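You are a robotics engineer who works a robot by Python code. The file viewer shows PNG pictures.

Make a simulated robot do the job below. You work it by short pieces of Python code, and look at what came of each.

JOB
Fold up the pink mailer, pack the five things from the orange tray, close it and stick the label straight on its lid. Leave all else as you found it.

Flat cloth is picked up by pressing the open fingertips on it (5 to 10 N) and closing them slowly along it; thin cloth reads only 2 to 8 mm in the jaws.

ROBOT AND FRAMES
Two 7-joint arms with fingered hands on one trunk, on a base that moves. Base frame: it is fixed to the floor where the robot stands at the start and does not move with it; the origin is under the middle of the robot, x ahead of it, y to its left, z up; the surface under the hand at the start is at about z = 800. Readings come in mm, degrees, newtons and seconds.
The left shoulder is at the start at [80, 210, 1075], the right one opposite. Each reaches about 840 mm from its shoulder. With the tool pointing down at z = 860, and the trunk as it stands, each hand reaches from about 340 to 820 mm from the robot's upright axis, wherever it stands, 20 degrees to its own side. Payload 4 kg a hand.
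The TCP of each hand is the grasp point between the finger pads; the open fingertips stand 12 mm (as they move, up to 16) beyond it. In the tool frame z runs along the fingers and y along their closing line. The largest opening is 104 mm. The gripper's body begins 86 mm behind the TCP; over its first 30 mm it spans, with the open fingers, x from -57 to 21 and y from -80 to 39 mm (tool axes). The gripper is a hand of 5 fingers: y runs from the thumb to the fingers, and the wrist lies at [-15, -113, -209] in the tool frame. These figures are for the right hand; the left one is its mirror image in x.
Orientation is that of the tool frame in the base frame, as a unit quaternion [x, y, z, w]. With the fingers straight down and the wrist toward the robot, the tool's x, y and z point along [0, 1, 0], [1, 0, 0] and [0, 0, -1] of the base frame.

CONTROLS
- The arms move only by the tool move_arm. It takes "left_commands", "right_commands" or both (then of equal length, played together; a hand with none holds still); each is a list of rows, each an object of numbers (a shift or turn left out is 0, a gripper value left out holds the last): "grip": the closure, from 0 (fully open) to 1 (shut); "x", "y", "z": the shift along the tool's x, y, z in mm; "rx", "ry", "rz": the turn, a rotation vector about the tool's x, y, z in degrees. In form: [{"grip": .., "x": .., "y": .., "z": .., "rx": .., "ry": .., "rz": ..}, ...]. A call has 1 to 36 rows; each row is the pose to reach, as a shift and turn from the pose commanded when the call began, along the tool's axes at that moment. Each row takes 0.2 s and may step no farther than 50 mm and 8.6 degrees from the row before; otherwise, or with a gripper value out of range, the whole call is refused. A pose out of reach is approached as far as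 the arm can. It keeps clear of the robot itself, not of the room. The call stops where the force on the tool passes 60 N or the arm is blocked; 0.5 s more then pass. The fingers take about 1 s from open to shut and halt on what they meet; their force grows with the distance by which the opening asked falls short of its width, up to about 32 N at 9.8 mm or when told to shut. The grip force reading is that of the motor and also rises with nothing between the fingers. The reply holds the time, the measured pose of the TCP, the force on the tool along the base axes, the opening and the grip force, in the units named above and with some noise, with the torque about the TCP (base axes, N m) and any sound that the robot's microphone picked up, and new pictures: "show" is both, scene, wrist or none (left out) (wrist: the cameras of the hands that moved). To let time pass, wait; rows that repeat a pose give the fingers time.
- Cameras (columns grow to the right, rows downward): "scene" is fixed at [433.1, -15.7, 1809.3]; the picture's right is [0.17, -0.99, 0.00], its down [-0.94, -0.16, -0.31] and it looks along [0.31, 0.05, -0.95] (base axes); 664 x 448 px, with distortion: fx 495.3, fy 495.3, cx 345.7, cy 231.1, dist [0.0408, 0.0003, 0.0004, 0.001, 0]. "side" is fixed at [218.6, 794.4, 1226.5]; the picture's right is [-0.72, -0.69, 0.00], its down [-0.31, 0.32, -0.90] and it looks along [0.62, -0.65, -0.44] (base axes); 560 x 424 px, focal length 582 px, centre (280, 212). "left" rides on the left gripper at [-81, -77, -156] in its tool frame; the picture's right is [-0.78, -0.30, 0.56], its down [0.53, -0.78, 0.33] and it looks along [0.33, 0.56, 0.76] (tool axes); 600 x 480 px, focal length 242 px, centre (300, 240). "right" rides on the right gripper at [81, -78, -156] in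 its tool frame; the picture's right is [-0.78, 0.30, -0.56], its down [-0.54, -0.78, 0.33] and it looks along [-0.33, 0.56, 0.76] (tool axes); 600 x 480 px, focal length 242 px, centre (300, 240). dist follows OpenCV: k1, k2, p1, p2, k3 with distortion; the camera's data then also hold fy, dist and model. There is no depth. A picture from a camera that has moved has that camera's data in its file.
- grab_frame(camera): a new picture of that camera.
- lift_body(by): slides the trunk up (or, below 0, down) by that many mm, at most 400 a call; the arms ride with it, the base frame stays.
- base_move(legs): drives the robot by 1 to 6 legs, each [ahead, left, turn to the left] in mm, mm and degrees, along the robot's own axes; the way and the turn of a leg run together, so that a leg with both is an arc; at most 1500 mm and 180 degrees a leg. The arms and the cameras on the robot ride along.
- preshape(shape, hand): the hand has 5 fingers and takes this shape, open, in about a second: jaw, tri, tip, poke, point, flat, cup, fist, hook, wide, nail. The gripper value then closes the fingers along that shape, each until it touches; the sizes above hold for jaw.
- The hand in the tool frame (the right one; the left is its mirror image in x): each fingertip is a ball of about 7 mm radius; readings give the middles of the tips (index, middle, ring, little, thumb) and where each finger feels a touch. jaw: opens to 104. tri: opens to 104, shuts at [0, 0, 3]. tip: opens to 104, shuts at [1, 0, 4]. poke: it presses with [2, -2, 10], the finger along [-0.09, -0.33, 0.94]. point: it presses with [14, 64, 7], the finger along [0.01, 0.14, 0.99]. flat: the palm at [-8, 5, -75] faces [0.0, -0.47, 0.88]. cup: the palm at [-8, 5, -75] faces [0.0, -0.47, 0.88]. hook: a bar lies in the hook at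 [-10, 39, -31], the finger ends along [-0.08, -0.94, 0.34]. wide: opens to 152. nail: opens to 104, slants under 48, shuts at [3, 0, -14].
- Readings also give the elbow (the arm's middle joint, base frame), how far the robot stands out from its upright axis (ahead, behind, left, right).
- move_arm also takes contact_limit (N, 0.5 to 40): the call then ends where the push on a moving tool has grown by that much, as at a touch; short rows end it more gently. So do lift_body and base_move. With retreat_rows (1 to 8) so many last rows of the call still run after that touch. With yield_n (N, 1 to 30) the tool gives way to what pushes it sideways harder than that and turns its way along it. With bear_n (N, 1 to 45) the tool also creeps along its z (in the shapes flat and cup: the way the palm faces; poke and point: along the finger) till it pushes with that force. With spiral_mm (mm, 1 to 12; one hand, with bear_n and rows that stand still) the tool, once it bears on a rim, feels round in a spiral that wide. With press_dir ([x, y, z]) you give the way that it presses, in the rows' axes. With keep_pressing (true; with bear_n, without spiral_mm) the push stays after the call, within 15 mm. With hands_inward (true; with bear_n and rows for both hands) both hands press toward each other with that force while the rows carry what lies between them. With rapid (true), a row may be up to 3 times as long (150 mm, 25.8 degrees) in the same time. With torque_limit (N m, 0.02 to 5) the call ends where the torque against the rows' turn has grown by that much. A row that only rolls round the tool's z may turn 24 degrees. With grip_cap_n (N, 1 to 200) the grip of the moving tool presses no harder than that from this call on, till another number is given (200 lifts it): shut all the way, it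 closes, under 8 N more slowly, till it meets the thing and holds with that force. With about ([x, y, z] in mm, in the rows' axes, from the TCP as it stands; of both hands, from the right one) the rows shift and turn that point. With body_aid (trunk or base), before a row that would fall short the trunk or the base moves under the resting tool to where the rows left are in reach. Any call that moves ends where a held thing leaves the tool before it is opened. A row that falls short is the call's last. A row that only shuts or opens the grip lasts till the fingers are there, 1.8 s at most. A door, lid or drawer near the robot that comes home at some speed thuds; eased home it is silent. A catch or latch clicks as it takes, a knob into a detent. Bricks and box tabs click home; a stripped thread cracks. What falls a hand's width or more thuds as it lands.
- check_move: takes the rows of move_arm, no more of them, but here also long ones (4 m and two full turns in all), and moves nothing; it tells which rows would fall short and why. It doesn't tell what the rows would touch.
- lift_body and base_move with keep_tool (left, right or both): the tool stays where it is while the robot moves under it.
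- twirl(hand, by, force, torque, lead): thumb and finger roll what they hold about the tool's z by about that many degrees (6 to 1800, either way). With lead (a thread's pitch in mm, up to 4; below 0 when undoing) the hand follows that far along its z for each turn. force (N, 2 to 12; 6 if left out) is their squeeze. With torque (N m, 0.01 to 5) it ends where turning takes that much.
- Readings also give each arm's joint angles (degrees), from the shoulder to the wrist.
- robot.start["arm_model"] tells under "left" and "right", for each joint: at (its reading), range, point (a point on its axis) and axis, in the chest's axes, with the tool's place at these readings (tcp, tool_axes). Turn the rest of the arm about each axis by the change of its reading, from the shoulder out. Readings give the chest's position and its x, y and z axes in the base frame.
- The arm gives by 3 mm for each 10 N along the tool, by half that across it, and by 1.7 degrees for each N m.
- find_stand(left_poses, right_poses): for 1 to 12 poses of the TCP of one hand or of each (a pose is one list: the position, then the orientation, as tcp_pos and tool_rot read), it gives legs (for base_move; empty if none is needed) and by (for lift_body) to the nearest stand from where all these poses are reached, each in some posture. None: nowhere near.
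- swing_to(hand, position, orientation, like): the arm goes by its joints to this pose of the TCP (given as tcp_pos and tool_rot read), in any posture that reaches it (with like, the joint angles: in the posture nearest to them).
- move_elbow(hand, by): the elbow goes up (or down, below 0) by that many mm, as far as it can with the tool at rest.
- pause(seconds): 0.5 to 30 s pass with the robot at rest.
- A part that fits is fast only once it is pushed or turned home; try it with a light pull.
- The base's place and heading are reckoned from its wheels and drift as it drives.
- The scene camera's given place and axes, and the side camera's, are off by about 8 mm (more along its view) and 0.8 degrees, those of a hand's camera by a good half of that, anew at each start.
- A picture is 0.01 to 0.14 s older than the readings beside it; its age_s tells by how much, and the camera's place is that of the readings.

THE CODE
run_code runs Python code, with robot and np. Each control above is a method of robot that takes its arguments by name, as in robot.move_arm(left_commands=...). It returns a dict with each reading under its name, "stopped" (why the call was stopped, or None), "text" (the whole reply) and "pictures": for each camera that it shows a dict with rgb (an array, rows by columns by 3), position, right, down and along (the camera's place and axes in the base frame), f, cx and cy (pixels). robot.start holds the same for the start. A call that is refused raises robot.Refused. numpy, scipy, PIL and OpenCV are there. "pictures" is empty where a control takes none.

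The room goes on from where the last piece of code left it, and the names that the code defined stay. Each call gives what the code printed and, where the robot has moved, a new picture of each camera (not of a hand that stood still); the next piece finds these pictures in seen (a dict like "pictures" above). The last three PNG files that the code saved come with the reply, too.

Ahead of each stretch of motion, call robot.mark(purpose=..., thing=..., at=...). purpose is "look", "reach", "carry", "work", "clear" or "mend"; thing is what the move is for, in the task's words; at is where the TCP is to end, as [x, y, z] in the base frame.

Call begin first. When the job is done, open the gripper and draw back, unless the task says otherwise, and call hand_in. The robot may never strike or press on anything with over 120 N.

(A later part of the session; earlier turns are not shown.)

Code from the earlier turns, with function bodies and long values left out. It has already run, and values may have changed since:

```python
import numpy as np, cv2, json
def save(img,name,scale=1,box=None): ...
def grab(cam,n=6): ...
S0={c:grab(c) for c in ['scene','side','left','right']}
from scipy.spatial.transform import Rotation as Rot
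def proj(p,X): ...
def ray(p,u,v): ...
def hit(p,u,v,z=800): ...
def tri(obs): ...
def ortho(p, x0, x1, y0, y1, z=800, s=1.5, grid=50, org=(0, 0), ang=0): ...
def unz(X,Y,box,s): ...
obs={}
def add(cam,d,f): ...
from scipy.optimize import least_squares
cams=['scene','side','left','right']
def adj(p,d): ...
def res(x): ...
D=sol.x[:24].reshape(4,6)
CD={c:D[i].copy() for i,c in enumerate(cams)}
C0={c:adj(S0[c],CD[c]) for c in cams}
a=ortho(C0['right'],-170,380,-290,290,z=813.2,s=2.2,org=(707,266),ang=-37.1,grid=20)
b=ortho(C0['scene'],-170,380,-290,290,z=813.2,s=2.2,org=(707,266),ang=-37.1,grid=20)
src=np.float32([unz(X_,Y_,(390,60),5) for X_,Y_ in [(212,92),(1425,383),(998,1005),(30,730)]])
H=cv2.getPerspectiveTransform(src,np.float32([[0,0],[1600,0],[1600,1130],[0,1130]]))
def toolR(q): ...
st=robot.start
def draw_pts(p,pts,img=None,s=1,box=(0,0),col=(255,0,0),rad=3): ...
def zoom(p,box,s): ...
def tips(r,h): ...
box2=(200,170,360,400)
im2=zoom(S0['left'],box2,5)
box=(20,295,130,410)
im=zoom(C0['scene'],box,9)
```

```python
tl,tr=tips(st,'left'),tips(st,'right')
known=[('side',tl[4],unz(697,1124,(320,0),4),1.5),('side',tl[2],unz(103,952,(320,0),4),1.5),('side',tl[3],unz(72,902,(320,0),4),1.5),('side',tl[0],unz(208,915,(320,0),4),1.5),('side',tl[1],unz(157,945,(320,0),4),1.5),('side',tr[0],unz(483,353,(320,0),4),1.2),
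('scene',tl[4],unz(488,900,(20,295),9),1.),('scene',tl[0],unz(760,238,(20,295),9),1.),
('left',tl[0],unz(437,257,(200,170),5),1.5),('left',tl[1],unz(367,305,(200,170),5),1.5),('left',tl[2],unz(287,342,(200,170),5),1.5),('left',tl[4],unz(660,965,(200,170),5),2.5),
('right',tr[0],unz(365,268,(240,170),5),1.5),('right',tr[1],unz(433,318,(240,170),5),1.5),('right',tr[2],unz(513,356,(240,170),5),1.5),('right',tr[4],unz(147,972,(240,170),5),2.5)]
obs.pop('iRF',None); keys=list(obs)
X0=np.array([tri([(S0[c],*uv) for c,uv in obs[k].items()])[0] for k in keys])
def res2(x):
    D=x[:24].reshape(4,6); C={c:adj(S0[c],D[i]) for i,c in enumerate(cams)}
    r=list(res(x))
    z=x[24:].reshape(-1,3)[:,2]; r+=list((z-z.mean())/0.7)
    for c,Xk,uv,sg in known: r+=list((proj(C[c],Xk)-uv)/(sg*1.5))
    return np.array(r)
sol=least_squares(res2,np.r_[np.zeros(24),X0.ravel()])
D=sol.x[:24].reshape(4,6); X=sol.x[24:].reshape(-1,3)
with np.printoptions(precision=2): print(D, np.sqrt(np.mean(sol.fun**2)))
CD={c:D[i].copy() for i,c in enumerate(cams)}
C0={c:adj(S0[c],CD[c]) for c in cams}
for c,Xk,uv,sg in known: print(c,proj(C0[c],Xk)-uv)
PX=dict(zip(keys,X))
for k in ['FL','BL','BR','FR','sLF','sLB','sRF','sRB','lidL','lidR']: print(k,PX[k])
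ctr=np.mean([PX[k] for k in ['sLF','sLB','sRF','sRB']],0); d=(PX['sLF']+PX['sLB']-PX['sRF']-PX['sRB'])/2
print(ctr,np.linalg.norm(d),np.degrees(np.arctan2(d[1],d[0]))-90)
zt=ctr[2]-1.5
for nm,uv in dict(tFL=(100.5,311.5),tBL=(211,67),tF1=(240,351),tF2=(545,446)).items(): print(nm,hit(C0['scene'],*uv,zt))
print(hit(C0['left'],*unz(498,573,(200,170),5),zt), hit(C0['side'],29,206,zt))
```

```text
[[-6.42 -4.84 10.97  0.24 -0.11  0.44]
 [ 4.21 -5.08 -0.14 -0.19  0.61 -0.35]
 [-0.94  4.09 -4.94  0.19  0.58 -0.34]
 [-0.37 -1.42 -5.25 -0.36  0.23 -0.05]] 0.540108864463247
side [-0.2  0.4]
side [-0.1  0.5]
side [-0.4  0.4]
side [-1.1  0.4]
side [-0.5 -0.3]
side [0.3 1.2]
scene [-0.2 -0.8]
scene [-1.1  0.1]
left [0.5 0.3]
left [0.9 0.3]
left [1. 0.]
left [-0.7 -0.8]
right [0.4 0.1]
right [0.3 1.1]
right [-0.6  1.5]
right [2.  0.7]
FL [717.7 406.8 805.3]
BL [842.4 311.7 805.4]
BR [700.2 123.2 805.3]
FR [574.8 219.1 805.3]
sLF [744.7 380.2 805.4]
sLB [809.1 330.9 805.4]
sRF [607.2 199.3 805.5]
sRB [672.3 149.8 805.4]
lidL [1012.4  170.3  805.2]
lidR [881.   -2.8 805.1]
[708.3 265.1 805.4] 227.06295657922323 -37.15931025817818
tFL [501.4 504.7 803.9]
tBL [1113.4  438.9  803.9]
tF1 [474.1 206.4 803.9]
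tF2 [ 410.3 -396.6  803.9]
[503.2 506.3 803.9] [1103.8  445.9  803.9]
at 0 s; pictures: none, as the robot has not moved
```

```python
AM=st['arm_model']
def rotm(ax,a):
    x,y,z=ax; c,s=np.cos(a),np.sin(a); C=1-c
    return np.array([[c+x*x*C,x*y*C-z*s,x*z*C+y*s],[y*x*C+z*s,c+y*y*C,y*z*C-x*s],[z*x*C-y*s,z*y*C+x*s,c+z*z*C]])
class Arm:
    def __init__(s,h):
        m=AM[h]; s.h=h; s.q0=np.array(m['at']); s.rng=np.array(m['range']); s.pt=np.array(m['point'])
        s.ax=np.array(m['axis']); s.ax/=np.linalg.norm(s.ax,axis=1)[:,None]; s.tcp=np.array(m['tcp'])
        s.R0=Rot.from_matrix(np.array(m['tool_axes']).T).as_matrix()
    def fk(s,q):
        R=np.eye(3); t=np.zeros(3); P=[];A=[]
        for i in range(7):
            P.append(R@s.pt[i]+t); A.append(R@s.ax[i])
            Ri=rotm(s.ax[i],np.radians(q[i]-s.q0[i])); t=t+R@(s.pt[i]-Ri@s.pt[i]); R=R@Ri
        return R@s.tcp+t,R@s.R0,np.array(P),np.array(A)
    def ik(s,p,R,q,iters=60,null=0.1):
        q=np.array(q,float); mid=s.rng.mean(1); half=(s.rng[:,1]-s.rng[:,0])/2
        for it in range(iters):
            pc,Rc,P,A=s.fk(q)
            e=np.r_[(p-pc)/200,Rot.from_matrix(R@Rc.T).as_rotvec()]
            J=np.r_[np.cross(A,pc-P).T/200,A.T]
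            w=np.ones(7)
            for rep in range(2):
                Jw=J*w; Ji=Jw.T@np.linalg.inv(Jw@Jw.T+1e-3*np.eye(6))
                g=-((q-mid)/half)**5*(null if it<iters-8 else 0)
                dq=w*(Ji@e+(np.eye(7)-Ji@Jw)@g)
                blk=((q<=s.rng[:,0]+1e-6)&(dq<0))|((q>=s.rng[:,1]-1e-6)&(dq>0))
                if not blk.any(): break
                w[blk]=0
            m=np.abs(dq).max()
            if m>0.3: dq*=0.3/m
            q=np.clip(q+np.degrees(dq),s.rng[:,0],s.rng[:,1])
        pc,Rc,P,A=s.fk(q)
        return q,np.linalg.norm(p-pc),np.degrees(np.linalg.norm(Rot.from_matrix(R@Rc.T).as_rotvec())),P
ARM={h:Arm(h) for h in ('left','right')}
def Rz(a): return rotm([0,0,1],np.radians(a))
def Ry(a): return rotm([0,1,0],np.radians(a))
def Rx(a): return rotm([1,0,0],np.radians(a))
RD=np.array([[0,1,0],[1,0,0],[0,0,-1.]])
def ori(yaw,pitch=0,roll=0):
    # yaw: heading of tool y; pitch: tool z swung forward (toward heading) from straight down; roll: about the heading, + swings tool z to the left
    return Rz(yaw)@Rx(roll)@Ry(-pitch)@RD
print(ori(0,90),ori(0,0,30))
for h in ARM:
    a=ARM[h]; p,R,P,A=a.fk(a.q0); print(h,(P-p)@R, A@R)
    p,R,P,A=a.fk(np.zeros(7)); print(p,P,A)
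def test(h,p,R,chest=(0,0,1074),hd=0,q=None):
    a=ARM[h]; Rc=Rz(hd); pl=Rc.T@(np.array(p)-np.array(chest)); 
    q,e,ea,P=a.ik(pl,Rc.T@R,a.q0 if q is None else q)
    return q,round(e,1),round(ea,1),P@Rc.T+np.array(chest)
for hh in (1074,1174,1274):
  for nm,h,p,R in [('hold','right',(500,0,815),ori(0)),('hold90','right',(500,0,815),ori(90)),('hold45','right',(500,0,815),ori(45)),('backwall','left',(630,100,760),ori(-90,70)),('bw2','left',(550,100,820),ori(-90,70)),('front','left',(370,0,740),ori(0,70)),('front2','left',(400,80,760),ori(-40,50))]:
    q,e,ea,P=test(h,p,R,(0,0,hh)); print(hh,nm,q,e,ea,P[3],P[5])
```

```text
[[ 0.  0.  1.]
 [ 1.  0.  0.]
 [ 0.  1. -0.]] [[ 0.   1.   0. ]
 [ 0.9  0.   0.5]
 [ 0.5  0.  -0.9]]
left [[-197.5 -334.1 -157.9]
 [-197.5 -334.1  -87.9]
 [-123.  -303.1  -48.2]
 [  47.3 -242.3   60.5]
 [  25.5 -207.8  -28.6]
 [  15.  -113.4 -209.2]
 [  15.   -71.3 -153.3]] [[ 0.   0.  -1. ]
 [-0.4  0.9  0. ]
 [-0.8 -0.3 -0.4]
 [-0.5  0.7  0.4]
 [ 0.1 -0.5  0.9]
 [-1.  -0.   0. ]
 [ 0.  -0.6 -0.8]]
[  44.1  194.7 -834.8] [[  77.   208.3   70.6]
 [  77.2  208.4    0.6]
 [  77.4  208.6  -89.4]
 [  58.   208.8 -299.5]
 [  78.3  209.  -395.4]
 [  78.8  209.3 -599.4]
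 [  79.   209.4 -669.3]] [[-0. -0.  1.]
 [-0. -1. -0.]
 [-0. -0.  1.]
 [-0. -1. -0.]
 [-0. -0.  1.]
 [-0. -1. -0.]
 [-0. -0.  1.]]
right [[-235.1 -477.4 -128.6]
 [-235.2 -477.5  -58.6]
 [-211.8 -393.7  -35.6]
 [-166.6 -200.3   35.5]
 [-119.9 -184.3  -49.2]
 [ -15.1 -113.4 -209.2]
 [ -15.   -71.3 -153.2]] [[-0.  -0.   1. ]
 [-1.   0.3  0. ]
 [ 0.3  0.9  0.3]
 [-0.8  0.3 -0.4]
 [ 0.5  0.3 -0.8]
 [-0.8  0.5 -0.3]
 [-0.   0.6  0.8]]
[  44.1 -195.3 -835.4] [[  77.  -211.7   70. ]
 [  77.2 -211.6   -0. ]
 [  77.4 -211.5  -90. ]
 [  58.  -211.1 -300. ]
 [  78.2 -211.1 -395.9]
 [  78.8 -210.8 -600. ]
 [  78.9 -210.6 -670. ]] [[ 0.  0. -1.]
 [-0. -1. -0.]
 [ 0.  0. -1.]
 [-0. -1. -0.]
 [ 0.  0. -1.]
 [-0. -1. -0.]
 [ 0.  0. -1.]]
1074 hold [  -8.6   38.   -32.5   96.4   -3.6 -100.5   38.7] 0.0 0.0 [ 248.9 -196.3  827.7] [ 386.6  -15.1 1024.2]
1074 hold90 [ 13.9  55.  -46.7  75.   69.6 -89.5 -47.9] 0.0 0.0 [ 305.  -282.5  891.1] [ 515.1 -113.5 1024.1]
1074 hold45 [  8.9  40.9 -38.8  94.8  32.6 -88.2  -3.5] 0.0 0.0 [ 258.4 -252.1  837.6] [ 430.5  -90.9 1024.2]
1074 backwall [  13.8   57.8   -6.2    2.   104.1  -98.7 -118.4] 33.6 11.4 [313.6 268.7 898.8] [576.3 330.  766.1]
1074 bw2 [  17.9   49.3  -15.4   22.   115.1 -106.4 -105.6] 0.0 0.0 [280.5 279.9 864.9] [565.  335.4 785. ]
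1074 front [ -0.8 -23.8 -43.5  83.5  37.   62.5 -51.4] 0.0 0.0 [-56.  224.5 805.5] [134.6  15.  704.9]
1074 front2 [ 48.6 -28.  -21.5 110.3  79.1 -68.2 -95. ] 0.0 0.0 [-31.8  95.7 818. ] [231.  241.3 807.6]
1174 hold [ -5.8  26.2 -35.9  90.   -9.  -83.6  41.3] 0.0 0.0 [ 196.6 -211.   898.1] [ 386.6  -15.1 1024.2]
1174 hold90 [ 10.5  42.7 -41.3  68.6  59.4 -83.5 -59.9] 0.0 0.0 [ 264.6 -259.3  943.9] [ 515.1 -113.5 1024.1]
1174 hold45 [  7.3  27.5 -35.8  88.4  25.2 -74.6 -13.2] 0.0 0.0 [ 199.4 -238.4  900.7] [ 430.5  -90.9 1024.2]
1174 backwall [  14.    51.2   -8.6    2.   103.6  -91.7 -126.7] 56.8 19.4 [291.8 265.3 971.9] [537.8 322.2 808.7]
1174 bw2 [  15.6   51.2  -11.5    2.   106.1 -106.7 -124.4] 16.4 5.4 [290. 272. 972.] [534.6 334.  808.5]
1174 front [ -5.2  -9.3 -51.8  55.9  49.9  81.1 -43.9] 0.0 0.0 [ 18.9 229.9 880.4] [134.6  15.  704.9]
1174 front2 [  52.7  -24.7  -21.3   89.1   86.1  -69.8 -114. ] 0.0 0.0 [-14.1 100.  909.4] [231.  241.3 807.6]
1274 hold [ -4.4  20.1 -38.4  77.3 -13.6 -66.3  46.5] 0.0 0.0 [ 166.8 -216.8  987.1] [ 386.6  -15.  1024.2]
1274 hold90 [  6.3  36.9 -37.6  55.   56.7 -72.9 -72.8] 0.0 0.0 [ 243.  -241.6 1025. ] [ 515.1 -113.6 1024.1]
1274 hold45 [  7.3  21.1 -36.5  75.7  24.4 -57.9 -20.2] 0.0 0.0 [ 168.8 -234.7  988.6] [ 430.5  -90.9 1024.2]
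1274 backwall [  13.6   45.5  -10.4    2.   103.3  -82.9 -134.1] 84.5 28.4 [ 271.6  259.3 1051. ] [501.3 309.4 863.5]
1274 bw2 [  16.4   44.8  -14.1    2.   105.   -98.3 -132.7] 43.5 14.8 [ 266.1  269.2 1048.7] [491.1 327.9 858.1]
1274 front [-72.1  18.7 -36.9   2.  104.4 100.2 -20. ] 2.1 0.7 [114.2 135.2 985.3] [134.1  16.6 709.8]
1274 front2 [  59.8  -15.7  -27.    62.3   93.6  -71.2 -132.8] 0.0 0.0 [ 20.7 128.4 990.3] [231.  241.3 807.6]
at 0 s; pictures: none, as the robot has not moved
```

```python
def mirror_x(v,h): v=np.array(v,float); return v*np.array([-1,1,1]) if h=='left' else v
def tcp_for(h,pt,R,loc): return np.array(pt,float)-R@mirror_x(loc,h)
PT=[14,64,0]; FLI=[22,103,-22]
def keyposes(h):
    s=1 if h=='left' else -1; K={}
    def a(n,pt,yaw,pitch,loc,roll=0): R=ori(s*yaw,pitch,s*roll); K[n]=(tcp_for(h,[pt[0],s*pt[1],pt[2]],R,loc),R)
    a('bw0flat',(135,100,-12),-88,28,FLI); a('bw1flat',(50,100,58),-90,20,FLI,30)
    a('bw0pt',(135,100,-12),-80,82,PT)
    a('fw0',(-135,40,-12),-30,65,PT); a('fw1',(-55,40,55),-30,35,PT)
    a('ef0',(-85,165,40),-30,35,PT); a('ef1',(-35,105,40),-70,35,PT)
    a('eb0',(85,165,35),-90,35,PT); a('eb1',(35,105,35),-60,35,PT)
    a('s0',(0,240,-20),-80,70,[0,0,0]); a('s1',(0,130,130),-90,40,[0,0,0]); a('s2',(0,115,30),-90,0,[0,0,0])
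    a('hold',(0,20,10),-60,0,[0,0,0])
    return K
def wrist(h,p,R): return p+R@mirror_x([-15,-113.4,-209.2],h)
for stand in [(-470,0,0,350),(-450,100,-15,330),(-440,180,-25,330),(-430,60,-10,300),(-420,0,0,300)]:
    print(stand)
    ch=np.array([stand[0],stand[1],stand[3]])
    for h in ('left','right'):
        out=[]
        for n,(p,R) in keyposes(h).items():
            q,e,ea,P=test(h,p,R,ch,stand[2]); 
            out.append(f"{n}:{np.linalg.norm(wrist(h,p,R)-P[1]):.0f}/{e:.0f}/{q[5]:.0f}")
        print('  ',h,' '.join(out))
```

```text
(-470, 0, 0, 350)
   left bw0flat:653/22/-83 bw1flat:489/0/-79 bw0pt:736/57/-94 fw0:437/0/-86 fw1:257/0/-52 ef0:282/0/-81 ef1:411/0/-91 eb0:605/3/-102 eb1:428/0/-76 s0:608/5/-115 s1:452/0/-93 s2:423/0/-83 hold:382/0/-72
   right bw0flat:652/22/-83 bw1flat:488/0/-84 bw0pt:735/57/-94 fw0:437/0/57 fw1:257/0/-29 ef0:281/0/-68 ef1:410/0/-97 eb0:604/2/-102 eb1:426/0/-82 s0:606/4/-115 s1:451/0/-98 s2:423/0/-94 hold:383/0/-83
(-450, 100, -15, 330)
   left bw0flat:567/0/-84 bw1flat:399/0/-81 bw0pt:663/27/-100 fw0:424/0/-85 fw1:228/0/-19 ef0:226/0/-71 ef1:325/0/-96 eb0:513/0/-93 eb1:343/0/-81 s0:523/0/-111 s1:362/0/-91 s2:353/0/-83 hold:337/0/-77
   right bw0flat:703/43/-84 bw1flat:547/0/-90 bw0pt:767/71/-93 fw0:428/0/57 fw1:270/0/-64 ef0:324/0/-90 ef1:465/0/-97 eb0:664/27/-101 eb1:479/0/-86 s0:659/25/-115 s1:512/0/-104 s2:466/0/-95 hold:402/0/-86
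(-440, 180, -25, 330)
   left bw0flat:526/0/-79 bw1flat:356/0/-82 bw0pt:635/15/-101 fw0:443/0/-85 fw1:248/0/-6 ef0:222/4/-104 ef1:289/0/-86 eb0:466/0/-91 eb1:308/0/-74 s0:483/0/-112 s1:318/0/-89 s2:329/0/-83 hold:337/0/-77
   right bw0flat:759/67/-81 bw1flat:610/5/-94 bw0pt:814/91/-91 fw0:455/0/-86 fw1:319/0/-76 ef0:389/0/-92 ef1:530/0/-100 eb0:727/54/-98 eb1:542/0/-90 s0:722/57/-113 s1:576/0/-114 s2:517/0/-98 hold:438/0/-86
(-430, 60, -10, 300)
   left bw0flat:556/0/-88 bw1flat:392/0/-84 bw0pt:642/18/-105 fw0:390/0/-88 fw1:190/0/-28 ef0:204/0/-80 ef1:312/0/-103 eb0:507/0/-96 eb1:329/0/-87 s0:511/0/-112 s1:357/0/-92 s2:339/0/-84 hold:312/0/-80
   right bw0flat:644/19/-91 bw1flat:488/0/-89 bw0pt:710/47/-100 fw0:388/0/54 fw1:216/0/-57 ef0:265/0/-89 ef1:403/0/-101 eb0:604/2/-108 eb1:418/0/-89 s0:597/4/-115 s1:455/0/-101 s2:416/0/-94 hold:358/0/-90
(-420, 0, 0, 300)
   left bw0flat:589/0/-93 bw1flat:428/0/-83 bw0pt:666/29/-104 fw0:385/0/-89 fw1:191/0/-53 ef0:227/0/-88 ef1:347/0/-103 eb0:544/0/-100 eb1:362/0/-87 s0:545/0/-114 s1:394/0/-93 s2:364/0/-84 hold:321/0/-79
   right bw0flat:587/0/-95 bw1flat:427/0/-90 bw0pt:665/28/-104 fw0:385/0/56 fw1:190/0/-25 ef0:225/0/-76 ef1:345/0/-106 eb0:543/0/-104 eb1:361/0/-91 s0:544/0/-113 s1:393/0/-99 s2:363/0/-95 hold:322/0/-92
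at 0 s; pictures: none, as the robot has not moved
```

```python
def toolhit(p,uv,r,h,xplane):
    R=toolR(r[h+'_tool_rot']); o=R.T@(p['position']-np.array(r[h+'_tcp_pos'])); d=R.T@ray(p,*uv)
    return o+d*(xplane-o[0])/d[0]
for nm,uv,xp in [('lfMCP',(215,680),55),('lfPIP',(137,810),54),('lfDIP',(93,870),52),('rfPIP',(103,778),36),('ffPIP',(258,773),-1),('ffDIP',(212,862),2),('thIP',(660,1020),10),('thMCP',(668,838),0),('thRoot',(648,670),0),('flange',(715,450),45),('heel',(700,655),45)]:
    print(nm,toolhit(C0['side'],unz(*uv,(320,0),4),st,'left',xp))
for nm,uv,xp in [('ffMCP',(580,140),22),('ffPIP',(523,257),19),('ffDIP',(493,320),16),('mfPIP',(500,222),2)]:
    print(nm,toolhit(C0['side'],unz(*uv,(320,0),4),st,'right',xp))
for nm,a,b in [('ffPIP',(1245,198),(523,257)),('ffDIP',(1172,228),(493,320))]:
    X_,e=tri([(C0['right'],*unz(a[0]-800,a[1],(240,170),5)),(C0['side'],*unz(*b,(320,0),4))]); print(nm,(X_-st['right_tcp_pos'])@toolR(st['right_tool_rot']),e)
for nm,a,b in [('ffPIP',(357,193),(678,295)),('ffDIP',(428,218),(738,282)),('thIP',(620,882),(492,858))]:
    X_,e=tri([(C0['left'],*unz(*a,(200,170),5)),(C0['scene'],*unz(*b,(20,295),9))]); print(nm,(X_-st['left_tcp_pos'])@toolR(st['left_tool_rot']),e)
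```

```text
lfMCP [ 55.   20.1 -82.2]
lfPIP [ 54.   35.5 -51.1]
lfDIP [ 52.   46.3 -33.8]
rfPIP [ 36.   57.  -44.8]
ffPIP [ -1.   44.4 -37.7]
ffDIP [  2.   51.7 -15.4]
thIP [ 10.  -52.5 -22.9]
thMCP [ -0.  -43.8 -53.5]
thRoot [  0.  -34.6 -83.8]
flange [  45.   -57.7 -138.9]
heel [  45.   -61.2 -107. ]
ffMCP [ 22.   26.6 -78.4]
ffPIP [ 19.   42.6 -37.3]
ffDIP [ 16.   52.2 -13.5]
mfPIP [  2.   61.8 -43.8]
ffPIP [ 17.6  43.4 -37. ] [array([0. , 0.1]), array([-0., -0.])]
ffDIP [ 15.8  52.2 -13.4] [array([ 0.1, -0.1]), array([0. , 0.1])]
ffPIP [-15.1  43.9 -34.6] [array([ 0.7, -0.2]), array([-0.4, -0.1])]
ffDIP [-15.6  48.8 -16.2] [array([ 0.3, -0.1]), array([-0.2, -0.1])]
thIP [ -7.9 -52.2 -15.9] [array([ 0.1, -0. ]), array([-0.1, -0. ])]
at 0 s; pictures: none, as the robot has not moved
```

```python
# ---------- hand model (right-hand tool frame) ----------
MCP=np.array([[18,27,-79],[-4,31,-77],[-26,27,-79],[-48,20,-83.]]); EZ=np.array([0,.88,.47]); EN=np.array([0,-.47,.88])
TIPS={'jaw0':np.array([[6,59,3],[-11,59,4],[-28,60,0],[-43,57,-19],[0,-60,2.]]),'jaw1':np.array([[6,7,4],[-11,7,4],[-27,8,0],[-42,10,-12],[0,-8,3.]])}
def jawtips(g): return TIPS['jaw0']*(1-g)+TIPS['jaw1']*g
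def chain(a,b,L,bulge):
    d=b-a; n=np.linalg.norm(d); u=d/n; w=bulge-(bulge@u)*u; w/=np.linalg.norm(w)
    lo,hi=0,1.7
    def pts(t):
        an=np.array([0,t,t*1.7]); P=np.r_[[[0,0]],np.cumsum(np.c_[L*np.cos(an),-L*np.sin(an)],0)]; return P
    for i in range(20):
        t=(lo+hi)/2
        if np.linalg.norm(pts(t)[-1])>n: lo=t
        else: hi=t
    P=pts(t); e=P[-1]; an=-np.arctan2(e[1],e[0]); P=P@np.array([[np.cos(an),np.sin(an)],[-np.sin(an),np.cos(an)]])
    P[:,0]*=n/P[-1,0]
    return a+np.outer(P[:,0],u)+np.outer(P[:,1],w)
def handmodel(tp,h):
    S=[];N=[]
    def seg(a,b,r0,r1,nm):
        k=max(2,int(np.linalg.norm(b-a)/6)+1)
        for t in np.linspace(0,1,k): S.append(np.r_[a+(b-a)*t,r0+(r1-r0)*t]); N.append(nm)
    for i,nm in enumerate(['ff','mf','rf','lf']):
        u=tp[i]-MCP[i]; b=np.cross([1,0,0],u)*(-1)
        P=chain(MCP[i],tp[i],np.array([45,25,20.]),b)
        seg(P[0],P[1],10,9,nm+'1'); seg(P[1],P[2],9,8,nm+'2'); seg(P[2],P[3],7.5,7,nm+'3')
        seg(MCP[i]-EZ*85+[(-15-MCP[i][0])*0.25,0,0],MCP[i]-EZ*8,15,13,'palm')
    root=np.array([15,-32,-104.]); P=chain(root,tp[4],np.array([50,33,24.]),np.array([0.5,-1,0]))
    seg(P[0],P[1],15,12,'th1'); seg(P[1],P[2],11,10,'th2'); seg(P[2],P[3],9,7.5,'th3')
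    seg(np.array([-15,-62,-141.]),np.array([-15,-113,-209.]),38,48,'wrist')
    seg(np.array([20,-80,-165.]),np.array([75,-85,-165.]),10,10,'cam'); S.append(np.array([86,-86,-167,26.])); N.append('cam')
    S=np.array(S)
    if h=='left': S[:,0]*=-1
    return S,np.array(N)
# ---------- mailer model (box frame: X to the back, Y left, z up from the top of the base) ----------
KS=1.01
def boxpanels(a):
    g=lambda k:np.radians(a.get(k,0)); out={}
    def T(par,pt,ax,an):
        R=rotm(np.array(ax,float),an); pt=np.array([pt[0],pt[1],0.])*KS; return par[0]@R,par[1]+par[0]@(pt-R@pt)
    I=(np.eye(3),np.zeros(3))
    def put(n,t,P): out[n]=(t,np.array(P,float)*KS)
    put('base',I,[(-76.5,-119),(76.5,-119),(76.5,119),(-76.5,119)])
    F=T(I,(-76.5,0),(0,1,0),g('F')); put('F',F,[(-148.5,-115.5),(-76.5,-115.5),(-76.5,115.5),(-148.5,115.5)])
    B=T(I,(76.5,0),(0,-1,0),g('B')); put('B',B,[(76.5,-115.5),(148,-115.5),(148,115.5),(76.5,115.5)])
    L=T(B,(148,0),(0,-1,0),g('lid')); put('lid',L,[(148,-108),(296,-108),(296,108),(148,108)])
    put('tuck',T(L,(296,0),(0,-1,0),g('tuck')),[(296,-104),(345,-103),(357,-98),(363,-85),(363,85),(357,98),(345,103),(296,104)])
    for s,n in ((1,'L'),(-1,'R')):
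        m=lambda P:[(x,s*y) for x,y in P][::s]
        put('eF'+n,T(F,(0,s*115.5),(s,0,0),g('eF'+n)),m([(-145,115.5),(-79,115.5),(-79,188),(-130,188),(-143,163)]))
        put('eB'+n,T(B,(0,s*115.5),(s,0,0),g('eB'+n)),m([(79,115.5),(145,115.5),(143,163),(130,188),(79,188)]))
        put('w'+n,T(L,(0,s*108),(s,0,0),g('w'+n)),m([(149,108),(290,108),(268,171),(213,171),(185,156),(166,140),(153,122)]))
        S=T(I,(0,s*119),(s,0,0),g('S'+n)); put('S'+n,S,m([(-77.5,119),(77.5,119),(77.5,191),(-77.5,191)]))
        p1=a.get('p'+n,a.get('I'+n,0)/2)
        P=T(S,(0,s*191),(s,0,0),np.radians(p1)); put('P'+n,P,m([(-74,191),(74,191),(74,197),(-74,197)]))
        put('I'+n,T(P,(0,s*197),(s,0,0),g('I'+n)-np.radians(p1)),m([(-74,197),(74,197),(71,267),(-71,267)]))
    return out
BOX=dict(x=708.3,y=265.1,z=805.4,th=-37.16)
def b2w(P,B=None): B=B or BOX; return np.asarray(P,float)@Rz(B['th']).T+[B['x'],B['y'],B['z']]
def w2b(P,B=None): B=B or BOX; return (np.asarray(P,float)-[B['x'],B['y'],B['z']])@Rz(B['th'])
def polydist(S,t,P):
    Q=(S[:,:3]-t[1])@t[0]; a=P; b=np.roll(P,-1,0); e=b-a
    d=Q[:,None,:2]-a[None]; tt=np.clip((d*e).sum(-1)/(e*e).sum(-1),0,1)
    dd=np.linalg.norm(d-tt[...,None]*e,axis=-1).min(1)
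    cr=e[None,:,0]*d[...,1]-e[None,:,1]*d[...,0]; ins=(cr>=0).all(1)|(cr<=0).all(1); dd[ins]=0
    return np.hypot(dd,Q[:,2]+0.8)-0.8-S[:,3]
TAB=dict(x=502.,y=505.,th=-5.9,z=803.8)
def w2t(P): Q=(np.asarray(P,float)-[TAB['x'],TAB['y'],TAB['z']])@Rz(TAB['th']); return Q*[1,-1,1]
def t2w(P): return (np.asarray(P,float)*[1,-1,1])@Rz(TAB['th']).T+[TAB['x'],TAB['y'],TAB['z']]
def place(M,p,R): S=M[0].copy(); S[:,:3]=S[:,:3]@R.T+p; return S
def clear(M,p,R,ang,thr=6,other=None,B=None):
    S=place(M,p,R); Sb=S.copy(); Sb[:,:3]=w2b(S[:,:3],B); out=[]
    for n,(t,P) in boxpanels(ang).items():
        d=polydist(Sb,t,P); i=d.argmin()
        if d[i]<thr: out.append(f"{n}-{M[1][i]}:{d[i]:.0f}")
    Q=w2t(S[:,:3]); d=np.linalg.norm(np.maximum(0,np.c_[-Q[:,0],-Q[:,1],Q[:,2]]),axis=1)-S[:,3]; i=d.argmin()
    if d[i]<thr: out.append(f"TABLE-{M[1][i]}:{d[i]:.0f}")
    if other is not None:
        d=np.linalg.norm(S[:,None,:3]-other[None,:,:3],axis=-1)-S[:,3,None]-other[None,:,3]; i=np.unravel_index(d.argmin(),d.shape)
        if d[i]<25: out.append(f"HAND-{M[1][i[0]]}:{d[i]:.0f}")
    return ' '.join(out)
def overlay(p,ang,box=None,s=3,B=None,hands=(),only=None):
    box=box or (0,0,p['rgb'].shape[1],p['rgb'].shape[0]); im=zoom(p,box,s)
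    f=lambda W:((proj(p,W)-box[:2]+0.5)*s-0.5)
    if ang is not None:
      for n,(t,P) in boxpanels(ang).items():
        if only and n not in only: continue
        W=b2w(np.c_[P,np.zeros(len(P))]@t[0].T+t[1],B)
        if (((W-p['position'])@p['along'])<15).any(): continue
        cv2.polylines(im,[np.round(f(W)*8).astype(np.int32)],True,(0,0,255),1,cv2.LINE_AA,3)
    for S in hands:
        for c in S[::2]:
            z=(c[:3]-p['position'])@p['along']
            if z>30: cv2.circle(im,tuple(np.round(f(c[:3])).astype(int).tolist()),int(c[3]*p['f']/z*s),(0,255,0),1)
    return im
ML=handmodel(jawtips(0),'left'); MR=handmodel(jawtips(0),'right')
hs=[place(ML,np.array(st['left_tcp_pos']),toolR(st['left_tool_rot'])),place(MR,np.array(st['right_tcp_pos']),toolR(st['right_tool_rot']))]
save(overlay(C0['side'],{},(60,0,560,350),3,hands=hs),'a.png'); save(overlay(C0['scene'],{},(0,90,420,448),3,hands=hs),'b.png')
```

```text
at 0 s; pictures: a.png, b.png
```

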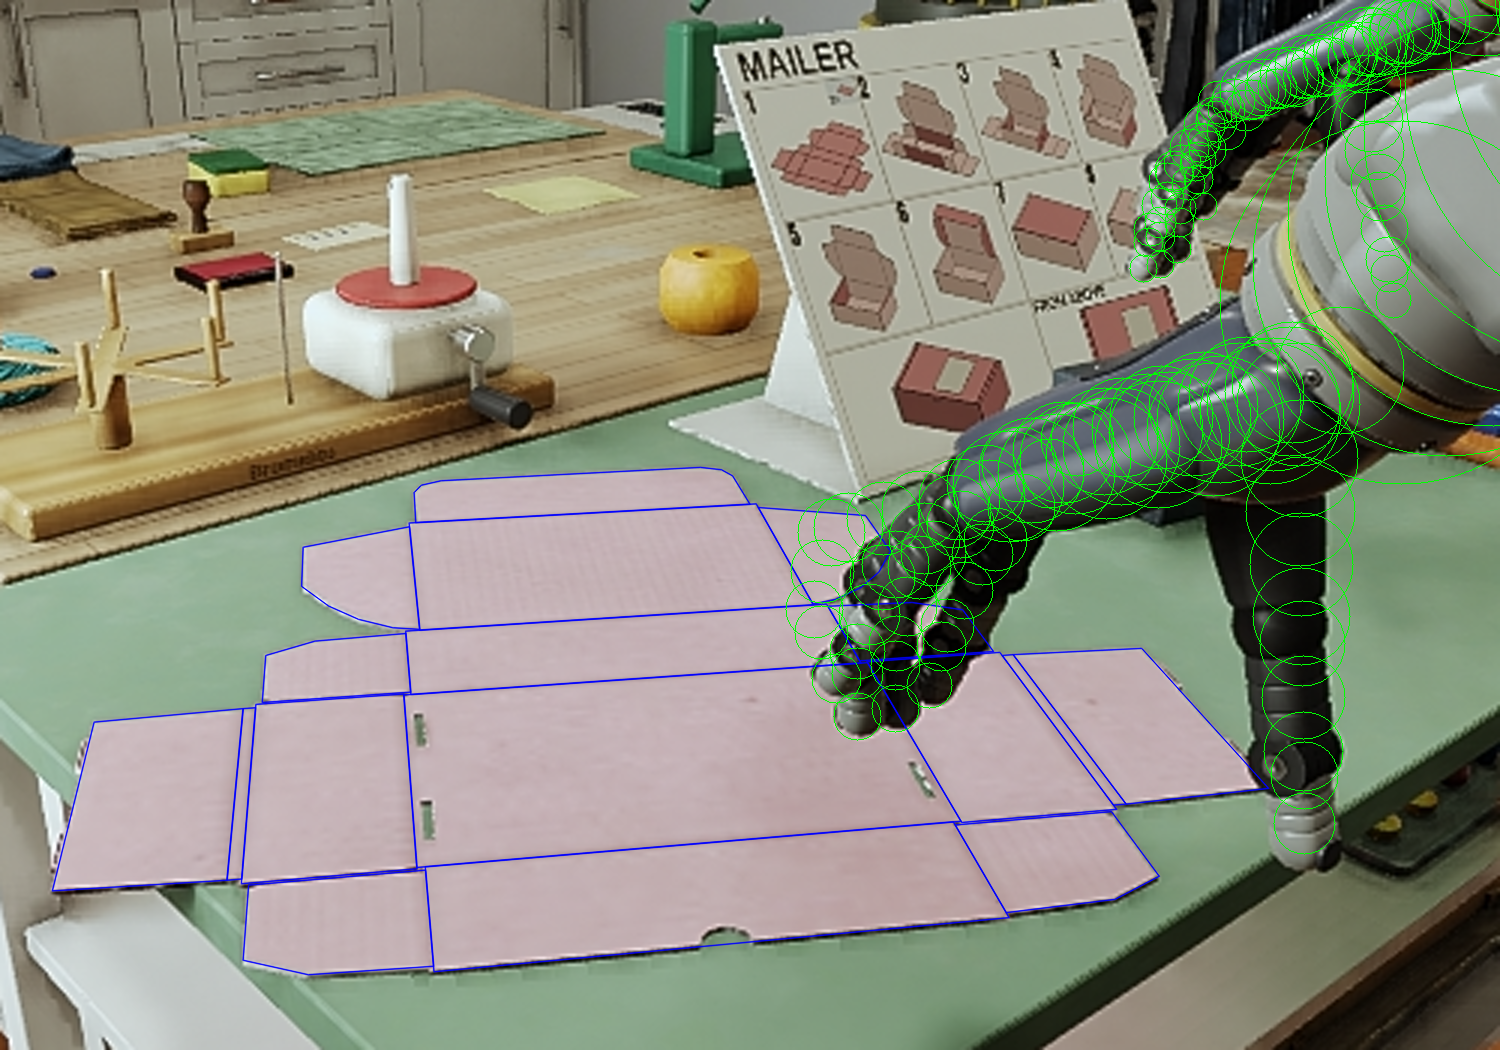

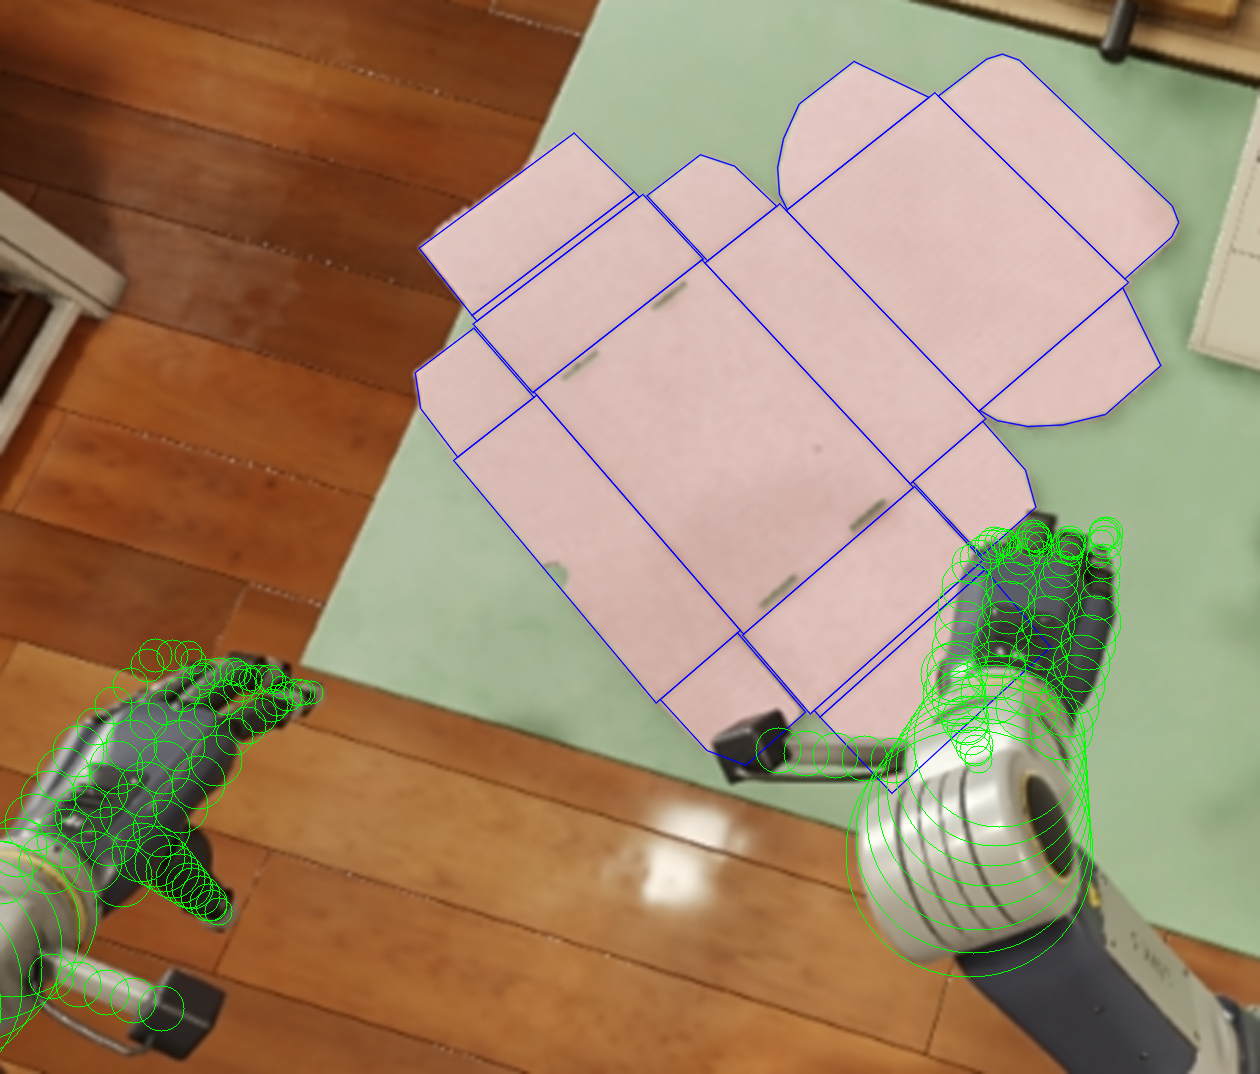

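```python
MCP[3]=[-48,19,-84]
def handmodel(tp,h):
    S=[];N=[]
    def seg(a,b,r0,r1,nm):
        k=max(2,int(np.linalg.norm(b-a)/6)+1)
        for t in np.linspace(0,1,k): S.append(np.r_[a+(b-a)*t,r0+(r1-r0)*t]); N.append(nm)
    for i,nm in enumerate(['ff','mf','rf','lf']):
        u=tp[i]-MCP[i]; b=np.cross([1,0,0],u)*(-1)
        P=chain(MCP[i],tp[i],np.array([45,25,19.]) if i<3 else np.array([36,21,19.]),b)
        seg(P[0],P[1],10,9,nm+'1'); seg(P[1],P[2],9,8,nm+'2'); seg(P[2],P[3],7.5,7,nm+'3')
        seg(MCP[i]-EZ*85+[(-15-MCP[i][0])*0.25,0,0],MCP[i]-EZ*8,15,13,'palm')
    root=np.array([15,-32,-104.]); P=chain(root,tp[4],np.array([51,33,24.]),np.array([0.5,-1,0]))
    seg(P[0],P[1],15,12,'th1'); seg(P[1],P[2],11,10,'th2'); seg(P[2],P[3],9,7.5,'th3')
    seg(np.array([-15,-62,-141.]),np.array([-15,-113,-209.]),36,48,'wrist')
    seg(np.array([20,-84,-168.]),np.array([85,-84,-168.]),12,12,'cam'); S.append(np.array([94,-86,-170,28.])); N.append('cam')
    S=np.array(S)
    if h=='left': S[:,0]*=-1
    return S,np.array(N)
last=dict(st); CMD={}; GRIP={'left':0.,'right':0.}
def meas(h,r=None): r=r or last; return np.array(r[h+'_tcp_pos'],float),toolR(r[h+'_tool_rot'])
def sync(h): CMD[h]=meas(h)
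def upd(r,quiet=False):
    last.update({k:v for k,v in r.items() if k not in('pictures',)})
    if not quiet: brief(r)
    return r
def brief(r):
    print('t',r.get('time'),'stopped:',r.get('stopped'))
    std=('time','tcp_pos','tool_rot','force','ft_torque','finger_gap','grasp_force','shape','fingertips','joint angles','elbow','trunk travel','robot x','stands out','chest')
    for h in('left','right'):
        if h+'_tcp_pos' in r: print(' ',h,'box',w2b(r[h+'_tcp_pos']),'w',r[h+'_tcp_pos'],'F',r[h+'_force'],'gap',r[h+'_finger_gap'],'gf',r[h+'_grasp_force'],'elb',r[h+'_elbow'])
    for ln in r['text'].split('\n'):
        k=ln.split(':')[0]
        if not any(k.replace('left_','').replace('right_','').startswith(s_) for s_ in std) or 'mean' in k: print('  >',ln)
def curtips(h): return np.array(last[h+'_fingertips'])*([-1,1,1] if h=='left' else [1,1,1])
def curM(h): return handmodel(curtips(h),h)
from scipy.spatial.transform import Slerp
def path(h,wps,v=40,w=7.5,ease=True,start=None,g0=None):
    # wps: (p,R[,grip[,v]]) absolute; gives one absolute pose a row
    p0,R0=start or CMD[h]; g=GRIP[h] if g0 is None else g0
    Ps=[p0];Rs=[R0];Gs=[g];T=[0.]
    for wp in wps:
        p,R=np.array(wp[0],float),wp[1]; gg=wp[2] if len(wp)>2 and wp[2] is not None else Gs[-1]; vv=wp[3] if len(wp)>3 else v
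        dt=max(np.linalg.norm(p-Ps[-1])/vv,np.degrees(Rot.from_matrix(R@Rs[-1].T).magnitude())/w,abs(gg-Gs[-1])/0.22,1e-3)
        Ps.append(p);Rs.append(R);Gs.append(gg);T.append(T[-1]+dt)
    T=np.array(T); n=int(np.ceil(T[-1]+(1 if ease and T[-1]>1.5 else 0)))
    wts=np.ones(n)
    if ease and n>2: wts[0]=wts[-1]=0.5
    ts=np.minimum(np.cumsum(wts)/wts.sum()*T[-1],T[-1]); sl=Slerp(T,Rot.from_matrix(np.array(Rs))); Ps=np.array(Ps)
    return [(np.array([np.interp(t,T,Ps[:,k]) for k in range(3)]),sl(t).as_matrix(),float(np.interp(t,T,Gs))) for t in ts]
def rows(h,poses,start=None,grip=True):
    p0,R0=start or CMD[h]; out=[]
    for p,R,g in poses:
        d=R0.T@(p-p0); rv=np.degrees(Rot.from_matrix(R0.T@R).as_rotvec())
        row=dict(x=d[0],y=d[1],z=d[2],rx=rv[0],ry=rv[1],rz=rv[2])
        if grip and g is not None: row['grip']=min(1,max(0,g))
        out.append({k:round(float(x),3) for k,x in row.items()})
    return out
def run(quiet=False,grip=True,left=None,right=None,**kw):
    H={h:ps for h,ps in(('left',left),('right',right)) if ps}
    n=max(len(p) for p in H.values()); H={h:ps+[ps[-1]]*(n-len(ps)) for h,ps in H.items()}
    for i in range(0,n,36):
        r=robot.move_arm(**{h+'_commands':rows(h,ps[i:i+36],grip=grip) for h,ps in H.items()},**kw); upd(r,True)
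        for h,ps in H.items():
            e=ps[i:i+36][-1]
            if r['stopped'] or 'bear_n' in kw or 'yield_n' in kw: sync(h)
            else: CMD[h]=(e[0],e[1])
            if grip and e[2] is not None and not r['stopped']: GRIP[h]=e[2]
        if r['stopped']: break
    if not quiet: brief(r)
    return r
def chk(left=None,right=None):
    H={h:ps for h,ps in(('left',left),('right',right)) if ps}
    n=max(len(p) for p in H.values()); H={h:ps+[ps[-1]]*(n-len(ps)) for h,ps in H.items()}
    idx=np.unique(np.linspace(0,n-1,min(n,36)).round().astype(int))
    r=robot.check_move(**{h+'_commands':rows(h,[ps[i] for i in idx]) for h,ps in H.items()}); print('check:',r['text'])
def mark(purpose,thing,at): robot.mark(purpose=purpose,thing=thing,at=[round(float(x)) for x in at])
mark('reach','pink mailer',[690,250,1060])
upd(robot.lift_body(by=50))
r=upd(robot.base_move(legs=[[72,407,-5.9]])); print(r['text'])
sync('left'); sync('right')
```

```text
t 1.2 stopped: None
  left box [-319.4  -60.8  229. ] w [417.0, 409.6, 1034.4] F [0.6, 0.1, -0.5] gap 103.8 gf 0.1 elb [169.2, 453.6, 978.9]
  right box [  26.6 -278.5  258.8] w [561.3, 27.1, 1064.2] F [-0.4, -1.1, 0.3] gap 103.5 gf 0.0 elb [355.9, -138.5, 1029.4]
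t 4.3 stopped: None
  left box [-431.2  304.1  230.8] w [548.3, 767.9, 1036.2] F [-0.2, 0.2, 0.1] gap 103.8 gf 0.1 elb [309.3, 841.2, 978.3]
  right box [-109.8   54.4  259.5] w [653.7, 374.8, 1064.9] F [0.3, -0.2, -0.1] gap 103.5 gf 0.0 elb [434.4, 226.8, 1030.5]
time: 4.3
left_tcp_pos: [548.3, 767.9, 1036.2]
left_tool_rot: [0.742, 0.671, -0.003, 0.0]
left_force: [-0.2, 0.2, 0.1]
left_ft_torque: [-0.03, 0.0, 0.0]
left_finger_gap: 103.8
left_grasp_force: 0.1
left_shape: jaw
left_fingertips: [[-5.7, 57.6, 3.1], [10.9, 58.6, 3.7], [27.5, 60.3, 0.2], [43.5, 57.6, -19.0], [0.0, -59.2, 1.7]]
left_joint angles: [67.5, 64.0, -27.7, 105.8, 59.5, -115.4, 3.3]
left_elbow: [309.3, 841.2, 978.3]
right_tcp_pos: [653.7, 374.8, 1064.9]
right_tool_rot: [0.741, 0.672, -0.001, 0.0]
right_force: [0.3, -0.2, -0.1]
right_ft_torque: [-0.02, 0.03, 0.0]
right_finger_gap: 103.5
right_grasp_force: 0.0
right_shape: jaw
right_fingertips: [[6.3, 58.6, 2.8], [-11.7, 59.6, 5.0], [-27.3, 58.8, 0.4], [-42.6, 57.3, -19.2], [0.5, -59.0, 1.9]]
right_joint angles: [-15.6, 75.5, -24.7, 74.9, 7.2, -114.7, 34.5]
right_elbow: [434.4, 226.8, 1030.5]
trunk travel left (down, up): [-500.0, 340.0]
robot x, y, heading: [96.6, 402.5, -5.6]
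stands out: [637.0, 270.0, 526.0, 287.0]
chest position: [96.1, 403.2, 1124.0]
chest axes: [[0.9951, -0.0987, -0.0028], [0.0987, 0.9951, -0.0021], [0.003, 0.0018, 1.0]]
at 4 s; pictures: scene, right, left, side
```

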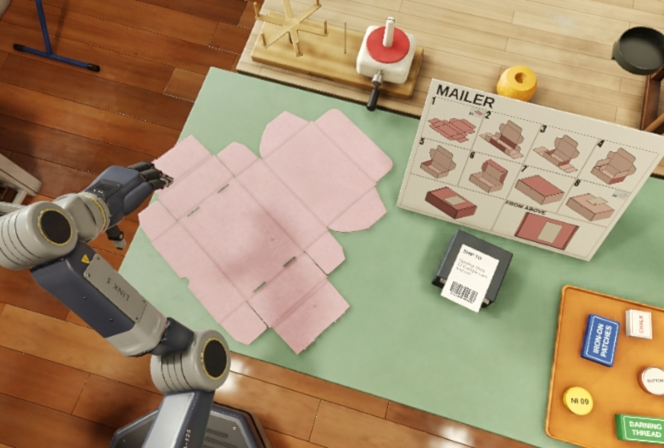

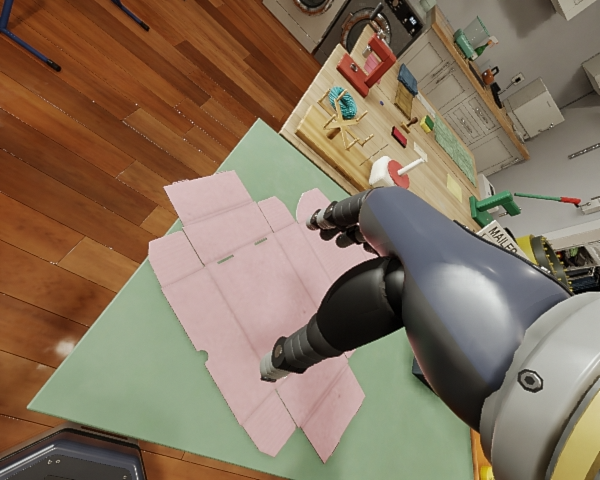

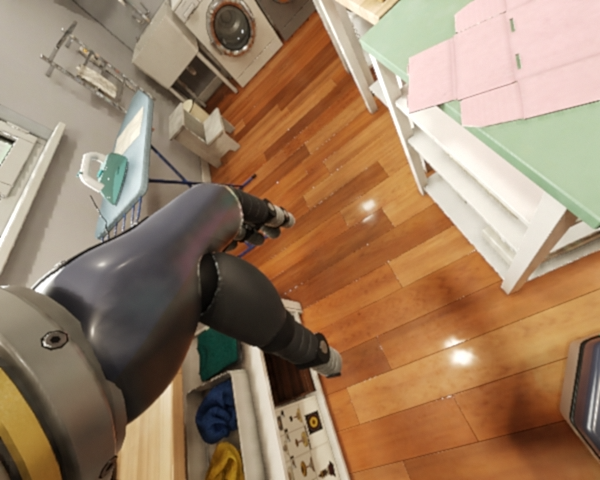

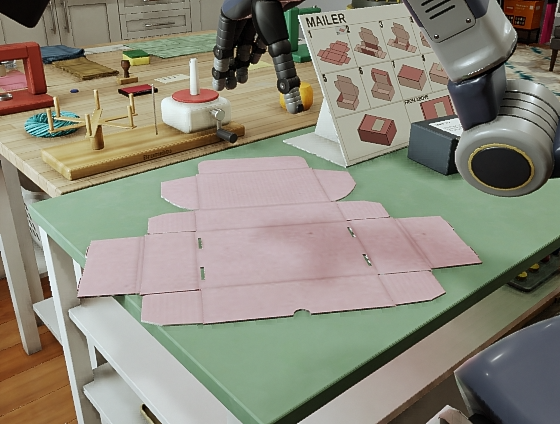

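```python
def handcorr_from_world(h,d,r):
    R=toolR(r[h+'_tool_rot']); return np.r_[R.T@d[:3],R.T@d[3:]]
HC={h:handcorr_from_world(h,CD[h],st) for h in('left','right')}
CAMR={h:np.c_[S0[h]['right'],S0[h]['down'],S0[h]['along']].T@toolR(st[h+'_tool_rot']) for h in('left','right')}  # cam<-tool
DRIFT=np.zeros(3)  # room -> reckoned frame: turn about DC, then shift
DC=np.array([600,350,0.])
def room2r(P,dr=None):
    dr=DRIFT if dr is None else dr; return (np.asarray(P,float)-DC)@Rz(dr[2]).T+DC+[dr[0],dr[1],0]
def fixcam(name,p,cd=None,hc=None,dr=None):
    if name in('left','right'):
        R=np.c_[p['right'],p['down'],p['along']]@CAMR[name]; d=(hc or HC)[name]
        return adj(p,np.r_[R@d[:3],R@d[3:]])
    dr=DRIFT if dr is None else dr
    q=adj(p,(cd or CD)[name]); q['position']=room2r(q['position'],dr)
    for k in('right','down','along'): q[k]=Rz(dr[2])@q[k]
    return q
def shots(names=('scene','side','left','right'),n=3):
    global RAW,CAM
    RAW={c:grab(c,n) for c in names}; CAM={c:fixcam(c,RAW[c]) for c in names}; return CAM
shots(n=5); S1=dict(RAW); st1=dict(last)
save(overlay(CAM['right'],{},(0,100,420,480),3),'a.png'); save(overlay(CAM['left'],{},(350,0,600,240),5),'b.png')
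im=zoom(CAM['side'],(200,0,500,200),5); draw_pts(CAM['side'],tips(last,'right'),im,5,(200,0)); save(im,'c.png')
```

```text
at 4 s; pictures: a.png, b.png, c.png
```

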